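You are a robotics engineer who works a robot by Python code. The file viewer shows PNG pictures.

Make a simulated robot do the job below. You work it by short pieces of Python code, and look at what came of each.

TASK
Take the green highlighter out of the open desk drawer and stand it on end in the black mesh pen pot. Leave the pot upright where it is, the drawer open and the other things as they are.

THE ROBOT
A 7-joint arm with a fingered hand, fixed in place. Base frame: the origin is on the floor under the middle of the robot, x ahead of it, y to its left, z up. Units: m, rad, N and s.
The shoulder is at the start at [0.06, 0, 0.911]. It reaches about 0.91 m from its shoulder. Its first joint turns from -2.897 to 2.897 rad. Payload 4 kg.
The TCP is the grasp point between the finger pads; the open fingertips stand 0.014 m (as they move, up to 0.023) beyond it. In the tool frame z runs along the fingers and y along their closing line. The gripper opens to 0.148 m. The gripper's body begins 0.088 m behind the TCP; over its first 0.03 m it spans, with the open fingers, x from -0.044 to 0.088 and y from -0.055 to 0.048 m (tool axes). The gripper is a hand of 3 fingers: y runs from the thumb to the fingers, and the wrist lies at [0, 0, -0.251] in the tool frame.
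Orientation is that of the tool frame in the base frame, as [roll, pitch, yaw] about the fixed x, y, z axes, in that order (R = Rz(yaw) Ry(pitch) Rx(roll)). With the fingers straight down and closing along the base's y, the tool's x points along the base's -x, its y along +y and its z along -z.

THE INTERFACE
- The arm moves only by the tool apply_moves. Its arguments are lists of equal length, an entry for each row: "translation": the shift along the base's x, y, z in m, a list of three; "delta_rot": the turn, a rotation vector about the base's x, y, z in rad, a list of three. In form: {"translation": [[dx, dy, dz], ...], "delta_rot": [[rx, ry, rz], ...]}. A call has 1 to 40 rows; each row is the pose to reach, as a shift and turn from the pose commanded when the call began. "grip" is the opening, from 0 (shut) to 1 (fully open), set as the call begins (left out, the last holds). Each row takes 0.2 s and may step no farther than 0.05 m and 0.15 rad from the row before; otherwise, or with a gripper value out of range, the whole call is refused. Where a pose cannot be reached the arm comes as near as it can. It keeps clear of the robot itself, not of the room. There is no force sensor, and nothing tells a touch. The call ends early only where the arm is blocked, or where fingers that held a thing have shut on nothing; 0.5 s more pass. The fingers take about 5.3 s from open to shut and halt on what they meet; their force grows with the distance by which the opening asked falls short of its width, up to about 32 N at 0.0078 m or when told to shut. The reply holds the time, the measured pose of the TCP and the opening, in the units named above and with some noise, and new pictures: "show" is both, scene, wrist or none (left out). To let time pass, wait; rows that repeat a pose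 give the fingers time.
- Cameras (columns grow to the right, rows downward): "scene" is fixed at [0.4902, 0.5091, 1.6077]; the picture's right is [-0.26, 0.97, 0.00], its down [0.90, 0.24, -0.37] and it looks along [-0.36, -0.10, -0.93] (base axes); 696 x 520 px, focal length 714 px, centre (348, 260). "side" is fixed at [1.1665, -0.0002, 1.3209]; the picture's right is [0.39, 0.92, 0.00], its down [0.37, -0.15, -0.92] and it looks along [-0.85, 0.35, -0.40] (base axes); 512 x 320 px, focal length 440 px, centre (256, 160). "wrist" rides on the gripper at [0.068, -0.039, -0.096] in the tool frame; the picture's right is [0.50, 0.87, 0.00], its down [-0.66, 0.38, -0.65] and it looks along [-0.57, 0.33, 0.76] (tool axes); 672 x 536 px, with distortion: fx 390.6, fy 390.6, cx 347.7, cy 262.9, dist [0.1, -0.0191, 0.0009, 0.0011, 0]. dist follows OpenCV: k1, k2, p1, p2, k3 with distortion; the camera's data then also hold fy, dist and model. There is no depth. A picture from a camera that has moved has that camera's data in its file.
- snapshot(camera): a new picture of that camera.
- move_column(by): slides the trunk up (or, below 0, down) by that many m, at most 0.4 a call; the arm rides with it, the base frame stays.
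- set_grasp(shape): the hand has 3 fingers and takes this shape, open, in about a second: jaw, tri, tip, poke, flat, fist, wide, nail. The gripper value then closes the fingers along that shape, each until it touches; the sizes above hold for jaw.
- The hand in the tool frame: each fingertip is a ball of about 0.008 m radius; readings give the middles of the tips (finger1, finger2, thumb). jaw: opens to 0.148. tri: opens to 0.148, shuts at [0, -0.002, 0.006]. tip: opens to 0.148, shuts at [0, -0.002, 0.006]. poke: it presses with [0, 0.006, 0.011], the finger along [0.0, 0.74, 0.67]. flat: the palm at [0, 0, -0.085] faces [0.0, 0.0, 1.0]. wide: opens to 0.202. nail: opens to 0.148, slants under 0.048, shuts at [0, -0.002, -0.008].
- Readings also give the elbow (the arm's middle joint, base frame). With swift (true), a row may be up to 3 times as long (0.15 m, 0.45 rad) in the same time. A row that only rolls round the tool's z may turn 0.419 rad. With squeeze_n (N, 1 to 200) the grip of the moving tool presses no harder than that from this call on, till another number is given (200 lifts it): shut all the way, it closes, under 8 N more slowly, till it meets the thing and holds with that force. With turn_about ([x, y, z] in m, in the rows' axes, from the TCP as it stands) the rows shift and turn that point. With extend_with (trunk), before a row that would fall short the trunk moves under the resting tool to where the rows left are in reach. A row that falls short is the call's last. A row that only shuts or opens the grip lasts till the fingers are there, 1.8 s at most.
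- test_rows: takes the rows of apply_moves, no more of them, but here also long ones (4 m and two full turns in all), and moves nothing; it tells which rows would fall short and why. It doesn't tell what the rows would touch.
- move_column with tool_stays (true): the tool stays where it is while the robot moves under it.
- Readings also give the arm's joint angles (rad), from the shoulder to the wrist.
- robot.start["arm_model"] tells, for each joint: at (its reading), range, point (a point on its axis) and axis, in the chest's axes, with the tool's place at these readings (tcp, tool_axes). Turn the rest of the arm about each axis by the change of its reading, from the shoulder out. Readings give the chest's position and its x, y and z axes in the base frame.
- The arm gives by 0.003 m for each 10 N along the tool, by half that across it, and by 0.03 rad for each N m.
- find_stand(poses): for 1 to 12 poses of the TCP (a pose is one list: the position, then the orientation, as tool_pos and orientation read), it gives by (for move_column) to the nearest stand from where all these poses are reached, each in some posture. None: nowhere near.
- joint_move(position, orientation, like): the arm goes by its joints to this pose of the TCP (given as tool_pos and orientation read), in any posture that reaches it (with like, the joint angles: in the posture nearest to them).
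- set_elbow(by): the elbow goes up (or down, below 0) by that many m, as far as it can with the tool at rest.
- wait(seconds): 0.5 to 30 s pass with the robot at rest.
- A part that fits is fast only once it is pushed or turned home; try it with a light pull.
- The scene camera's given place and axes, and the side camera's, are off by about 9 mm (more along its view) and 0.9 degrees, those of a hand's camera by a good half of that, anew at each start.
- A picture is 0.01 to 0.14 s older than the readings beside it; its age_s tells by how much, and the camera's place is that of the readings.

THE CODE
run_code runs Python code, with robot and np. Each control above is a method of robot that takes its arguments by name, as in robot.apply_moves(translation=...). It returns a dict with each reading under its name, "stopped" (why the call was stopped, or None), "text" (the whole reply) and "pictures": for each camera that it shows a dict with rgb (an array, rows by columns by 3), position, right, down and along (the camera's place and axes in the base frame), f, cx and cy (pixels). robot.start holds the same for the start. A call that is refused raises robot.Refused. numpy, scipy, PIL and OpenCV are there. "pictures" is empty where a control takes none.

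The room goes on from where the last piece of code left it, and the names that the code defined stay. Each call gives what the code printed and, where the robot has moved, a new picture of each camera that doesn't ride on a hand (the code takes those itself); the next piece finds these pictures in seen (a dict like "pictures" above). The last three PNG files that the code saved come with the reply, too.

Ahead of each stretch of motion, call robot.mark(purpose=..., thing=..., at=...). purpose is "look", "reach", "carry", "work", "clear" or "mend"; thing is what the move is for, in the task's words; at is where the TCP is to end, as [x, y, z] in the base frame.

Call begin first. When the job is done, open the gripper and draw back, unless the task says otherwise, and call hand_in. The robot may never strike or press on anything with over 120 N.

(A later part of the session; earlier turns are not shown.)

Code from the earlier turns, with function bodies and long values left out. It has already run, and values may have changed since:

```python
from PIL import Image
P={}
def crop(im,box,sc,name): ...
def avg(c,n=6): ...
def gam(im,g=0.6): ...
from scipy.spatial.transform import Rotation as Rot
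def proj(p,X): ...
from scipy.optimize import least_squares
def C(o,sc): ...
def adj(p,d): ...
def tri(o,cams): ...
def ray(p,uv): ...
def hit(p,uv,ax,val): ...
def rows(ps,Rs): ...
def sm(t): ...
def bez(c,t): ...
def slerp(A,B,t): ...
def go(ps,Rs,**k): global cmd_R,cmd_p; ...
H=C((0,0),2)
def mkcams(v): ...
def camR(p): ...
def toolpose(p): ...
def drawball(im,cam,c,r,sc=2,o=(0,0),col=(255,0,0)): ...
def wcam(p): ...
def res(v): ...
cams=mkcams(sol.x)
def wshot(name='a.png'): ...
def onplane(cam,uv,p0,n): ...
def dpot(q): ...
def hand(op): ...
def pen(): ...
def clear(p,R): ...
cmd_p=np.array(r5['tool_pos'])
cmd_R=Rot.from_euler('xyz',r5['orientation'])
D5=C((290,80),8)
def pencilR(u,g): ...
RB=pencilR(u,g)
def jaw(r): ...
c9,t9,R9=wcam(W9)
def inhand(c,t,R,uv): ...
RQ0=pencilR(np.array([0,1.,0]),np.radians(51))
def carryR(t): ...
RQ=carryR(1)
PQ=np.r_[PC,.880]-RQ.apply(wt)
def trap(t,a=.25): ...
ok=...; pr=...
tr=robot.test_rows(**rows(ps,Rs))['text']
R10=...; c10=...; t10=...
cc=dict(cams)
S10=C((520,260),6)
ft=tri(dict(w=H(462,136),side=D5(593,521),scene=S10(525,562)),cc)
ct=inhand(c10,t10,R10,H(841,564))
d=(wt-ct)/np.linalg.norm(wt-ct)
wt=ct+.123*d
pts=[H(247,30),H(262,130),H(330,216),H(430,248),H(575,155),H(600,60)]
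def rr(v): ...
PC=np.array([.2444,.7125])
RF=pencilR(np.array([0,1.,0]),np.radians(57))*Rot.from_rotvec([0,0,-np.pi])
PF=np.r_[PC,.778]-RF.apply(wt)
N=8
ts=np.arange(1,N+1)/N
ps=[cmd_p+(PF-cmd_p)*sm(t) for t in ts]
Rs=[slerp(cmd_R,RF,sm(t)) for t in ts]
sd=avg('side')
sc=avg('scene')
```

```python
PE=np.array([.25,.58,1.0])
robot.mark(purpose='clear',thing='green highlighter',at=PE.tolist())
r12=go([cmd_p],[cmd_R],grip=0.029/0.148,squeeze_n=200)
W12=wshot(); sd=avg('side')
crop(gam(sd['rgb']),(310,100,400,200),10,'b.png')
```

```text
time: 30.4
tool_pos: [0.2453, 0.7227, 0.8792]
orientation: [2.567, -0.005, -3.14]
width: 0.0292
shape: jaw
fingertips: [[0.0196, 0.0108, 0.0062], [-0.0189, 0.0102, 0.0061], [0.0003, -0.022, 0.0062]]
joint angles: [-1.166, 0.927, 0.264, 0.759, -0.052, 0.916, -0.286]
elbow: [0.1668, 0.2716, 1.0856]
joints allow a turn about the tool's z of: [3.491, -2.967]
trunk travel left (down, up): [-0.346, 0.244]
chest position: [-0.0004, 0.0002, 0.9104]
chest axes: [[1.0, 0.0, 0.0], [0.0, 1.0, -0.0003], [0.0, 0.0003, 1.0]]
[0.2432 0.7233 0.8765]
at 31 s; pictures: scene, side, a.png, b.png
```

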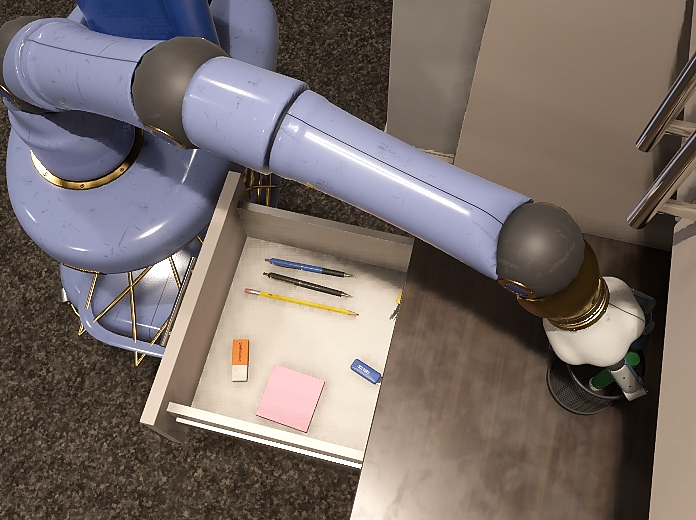

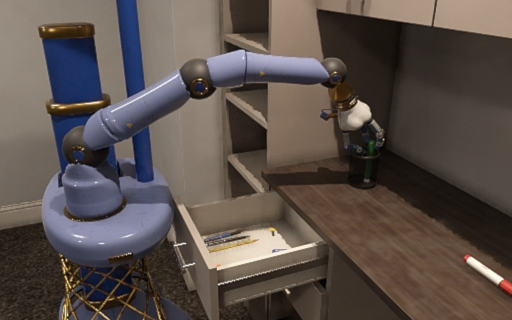

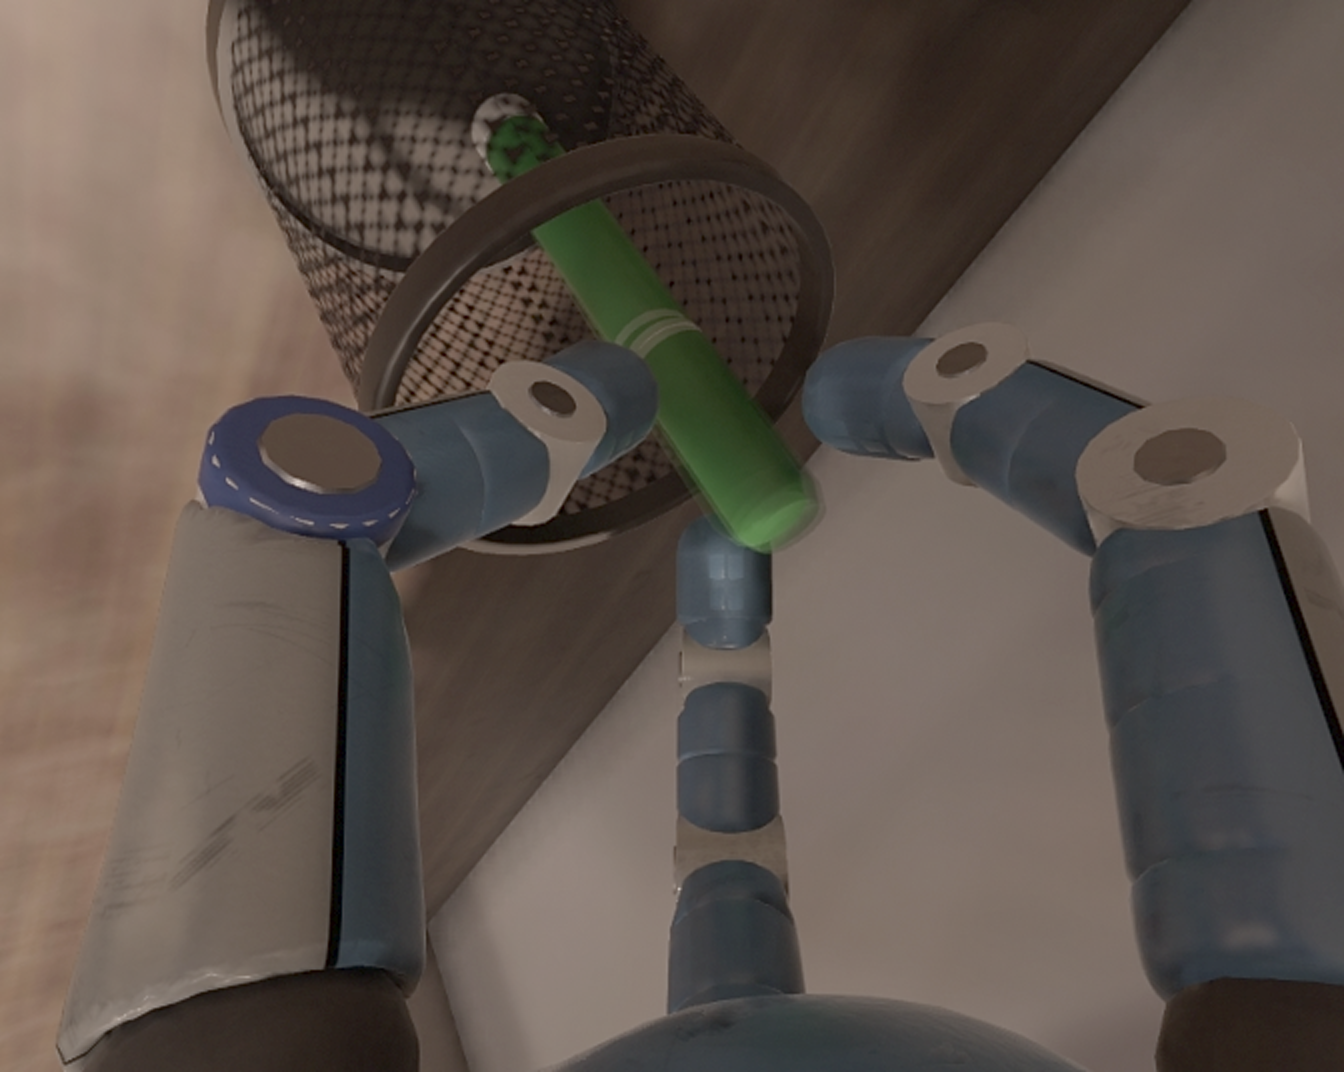

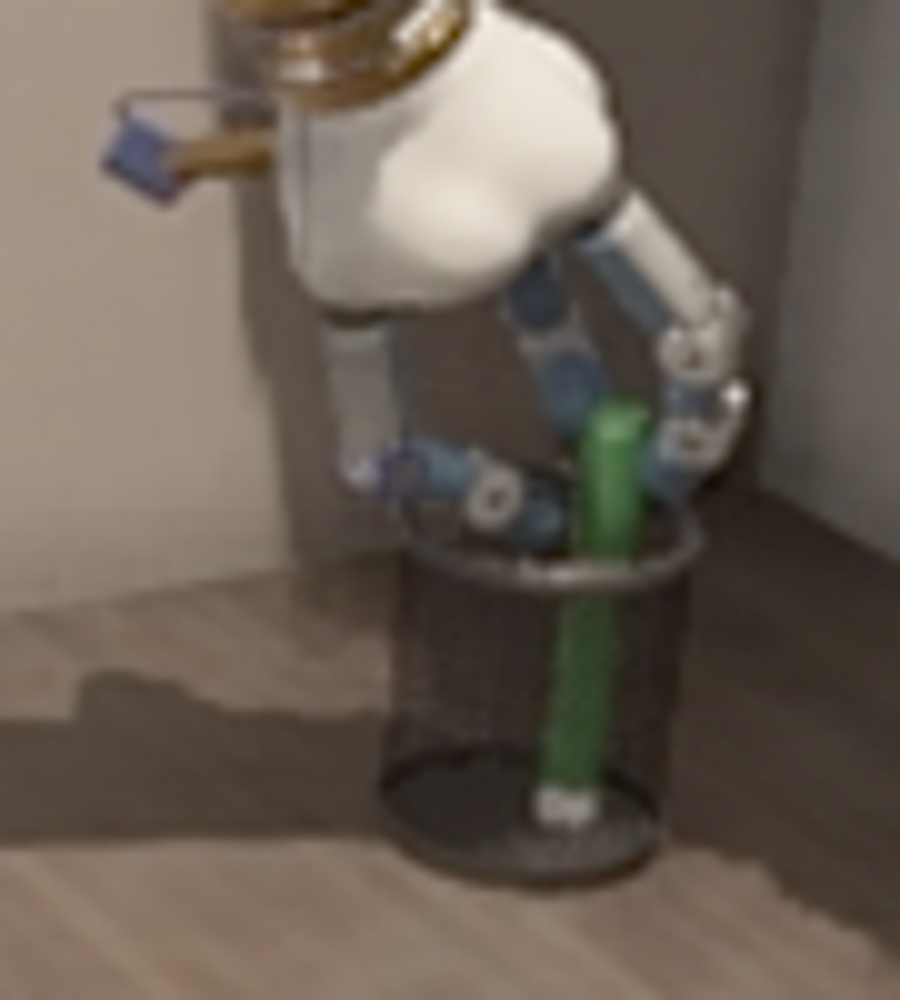

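```python
p0=cmd_p.copy()
go([p0+np.array([0,-.018,.045])*f for f in (.15,.5,1)],[cmd_R]*3)
N=14; ts=np.arange(1,N+1)/N
ps=[bez([cmd_p,cmd_p+[0,-.025,.065],PE],np.sin(t*np.pi/2)) for t in ts]
r13=go(ps,[cmd_R]*N,grip=1)
sd=avg('side'); sc=avg('scene')
crop(gam(sd['rgb']),(310,100,400,200),10,'b.png'); crop(gam(sc['rgb']),(520,295,670,445),6,'c.png')
Image.fromarray(np.hstack([P['scene']['rgb'][160:480,130:450],sc['rgb'][160:480,130:450]])).resize((1280,640),Image.BICUBIC).save('a.png')
```

```text
time: 32.0
tool_pos: [0.2443, 0.7064, 0.9214]
orientation: [2.563, -0.005, -3.139]
width: 0.0292
shape: jaw
fingertips: [[0.0196, 0.0108, 0.0062], [-0.0189, 0.0102, 0.0061], [0.0003, -0.022, 0.0062]]
joint angles: [-1.147, 0.843, 0.272, 0.784, -0.045, 0.976, -0.286]
elbow: [0.1626, 0.2511, 1.1085]
joints allow a turn about the tool's z of: [3.491, -2.967]
trunk travel left (down, up): [-0.346, 0.244]
chest position: [-0.0004, 0.0004, 0.9104]
chest axes: [[1.0, 0.0, -0.0001], [0.0, 1.0, -0.0004], [0.0001, 0.0004, 1.0]]
time: 35.1
tool_pos: [0.2507, 0.5793, 0.9997]
orientation: [2.57, 0.0, -3.138]
width: 0.148
shape: jaw
fingertips: [[0.0707, 0.0414, 0.0071], [-0.0704, 0.0415, 0.0055], [0.0003, -0.0819, 0.0064]]
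joint angles: [-0.97, 0.386, 0.283, 1.304, 0.113, 0.93, -0.412]
elbow: [0.1414, 0.1369, 1.2096]
joints allow a turn about the tool's z of: [3.665, -3.142]
trunk travel left (down, up): [-0.346, 0.244]
chest position: [-0.0007, -0.0002, 0.9086]
chest axes: [[1.0, 0.0, 0.0], [0.0, 1.0, -0.0001], [0.0, 0.0001, 1.0]]
at 35 s; pictures: scene, side, b.png, c.png, a.png
```

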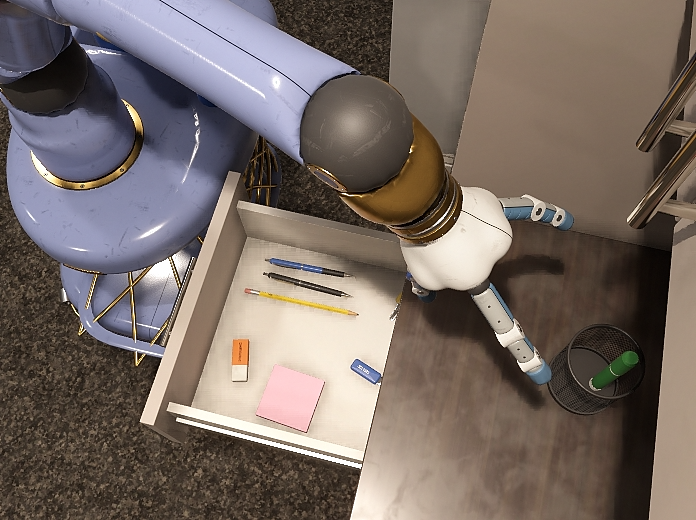

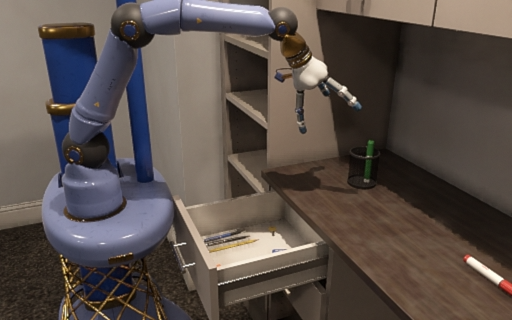

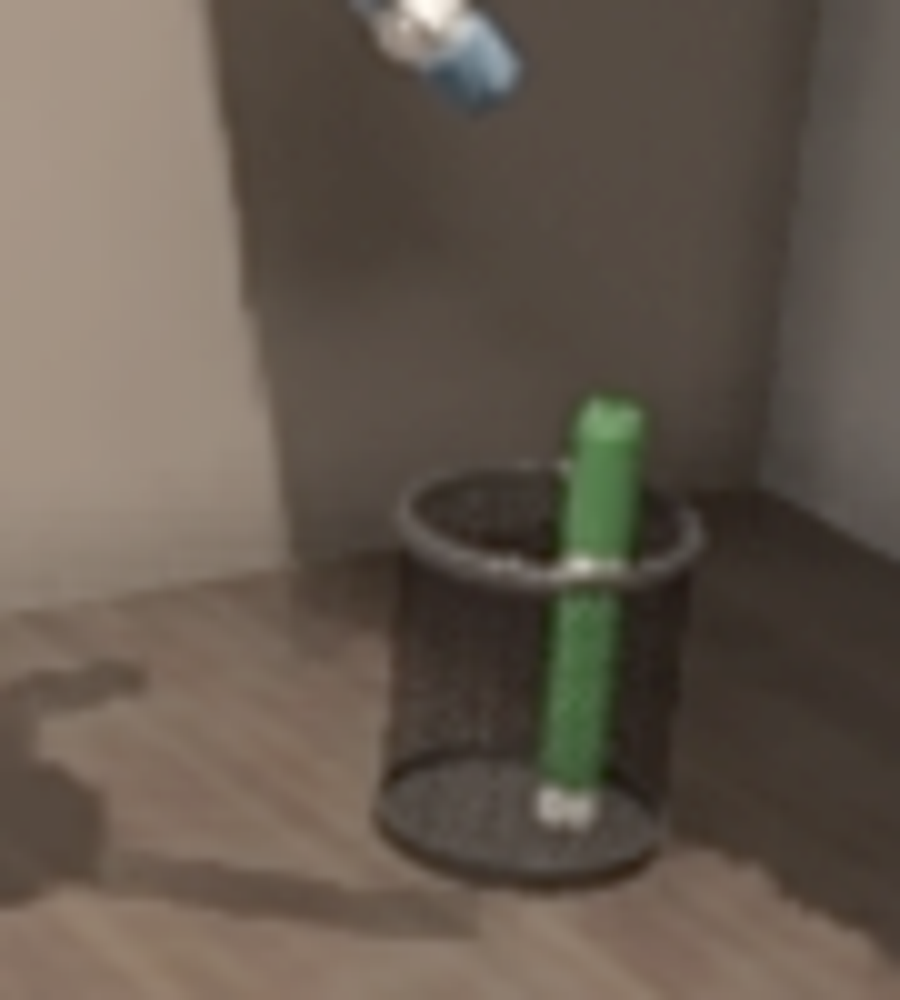

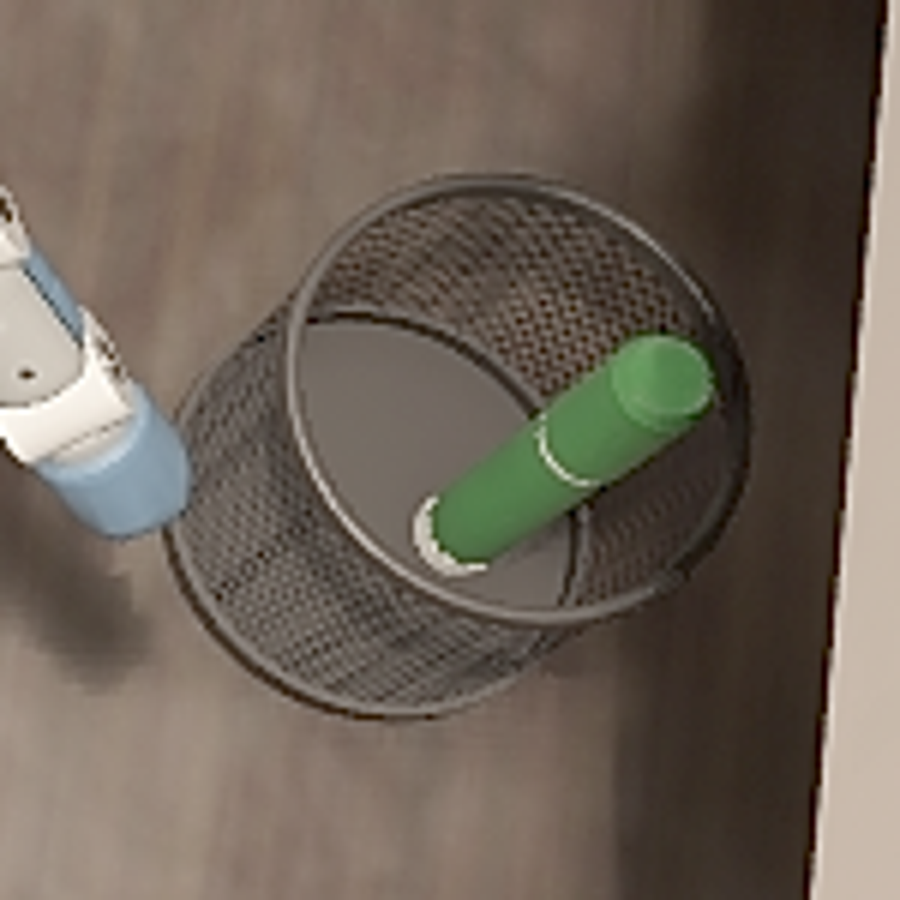

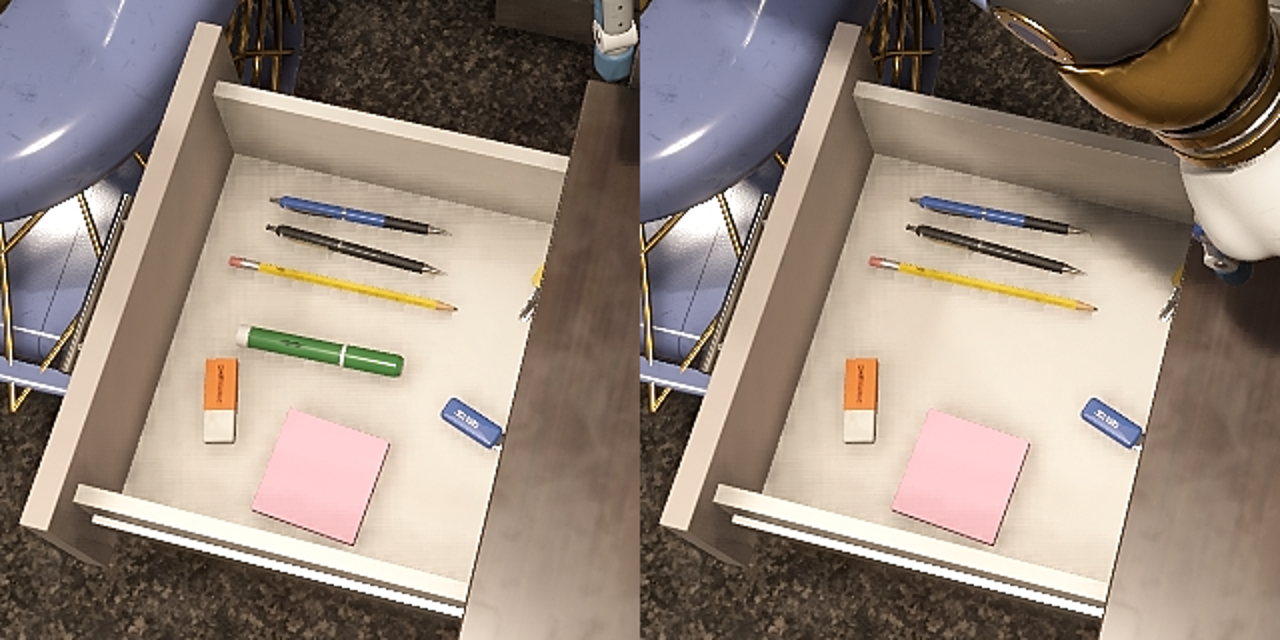

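Request:
hand_in()

```text
Handed in.
```

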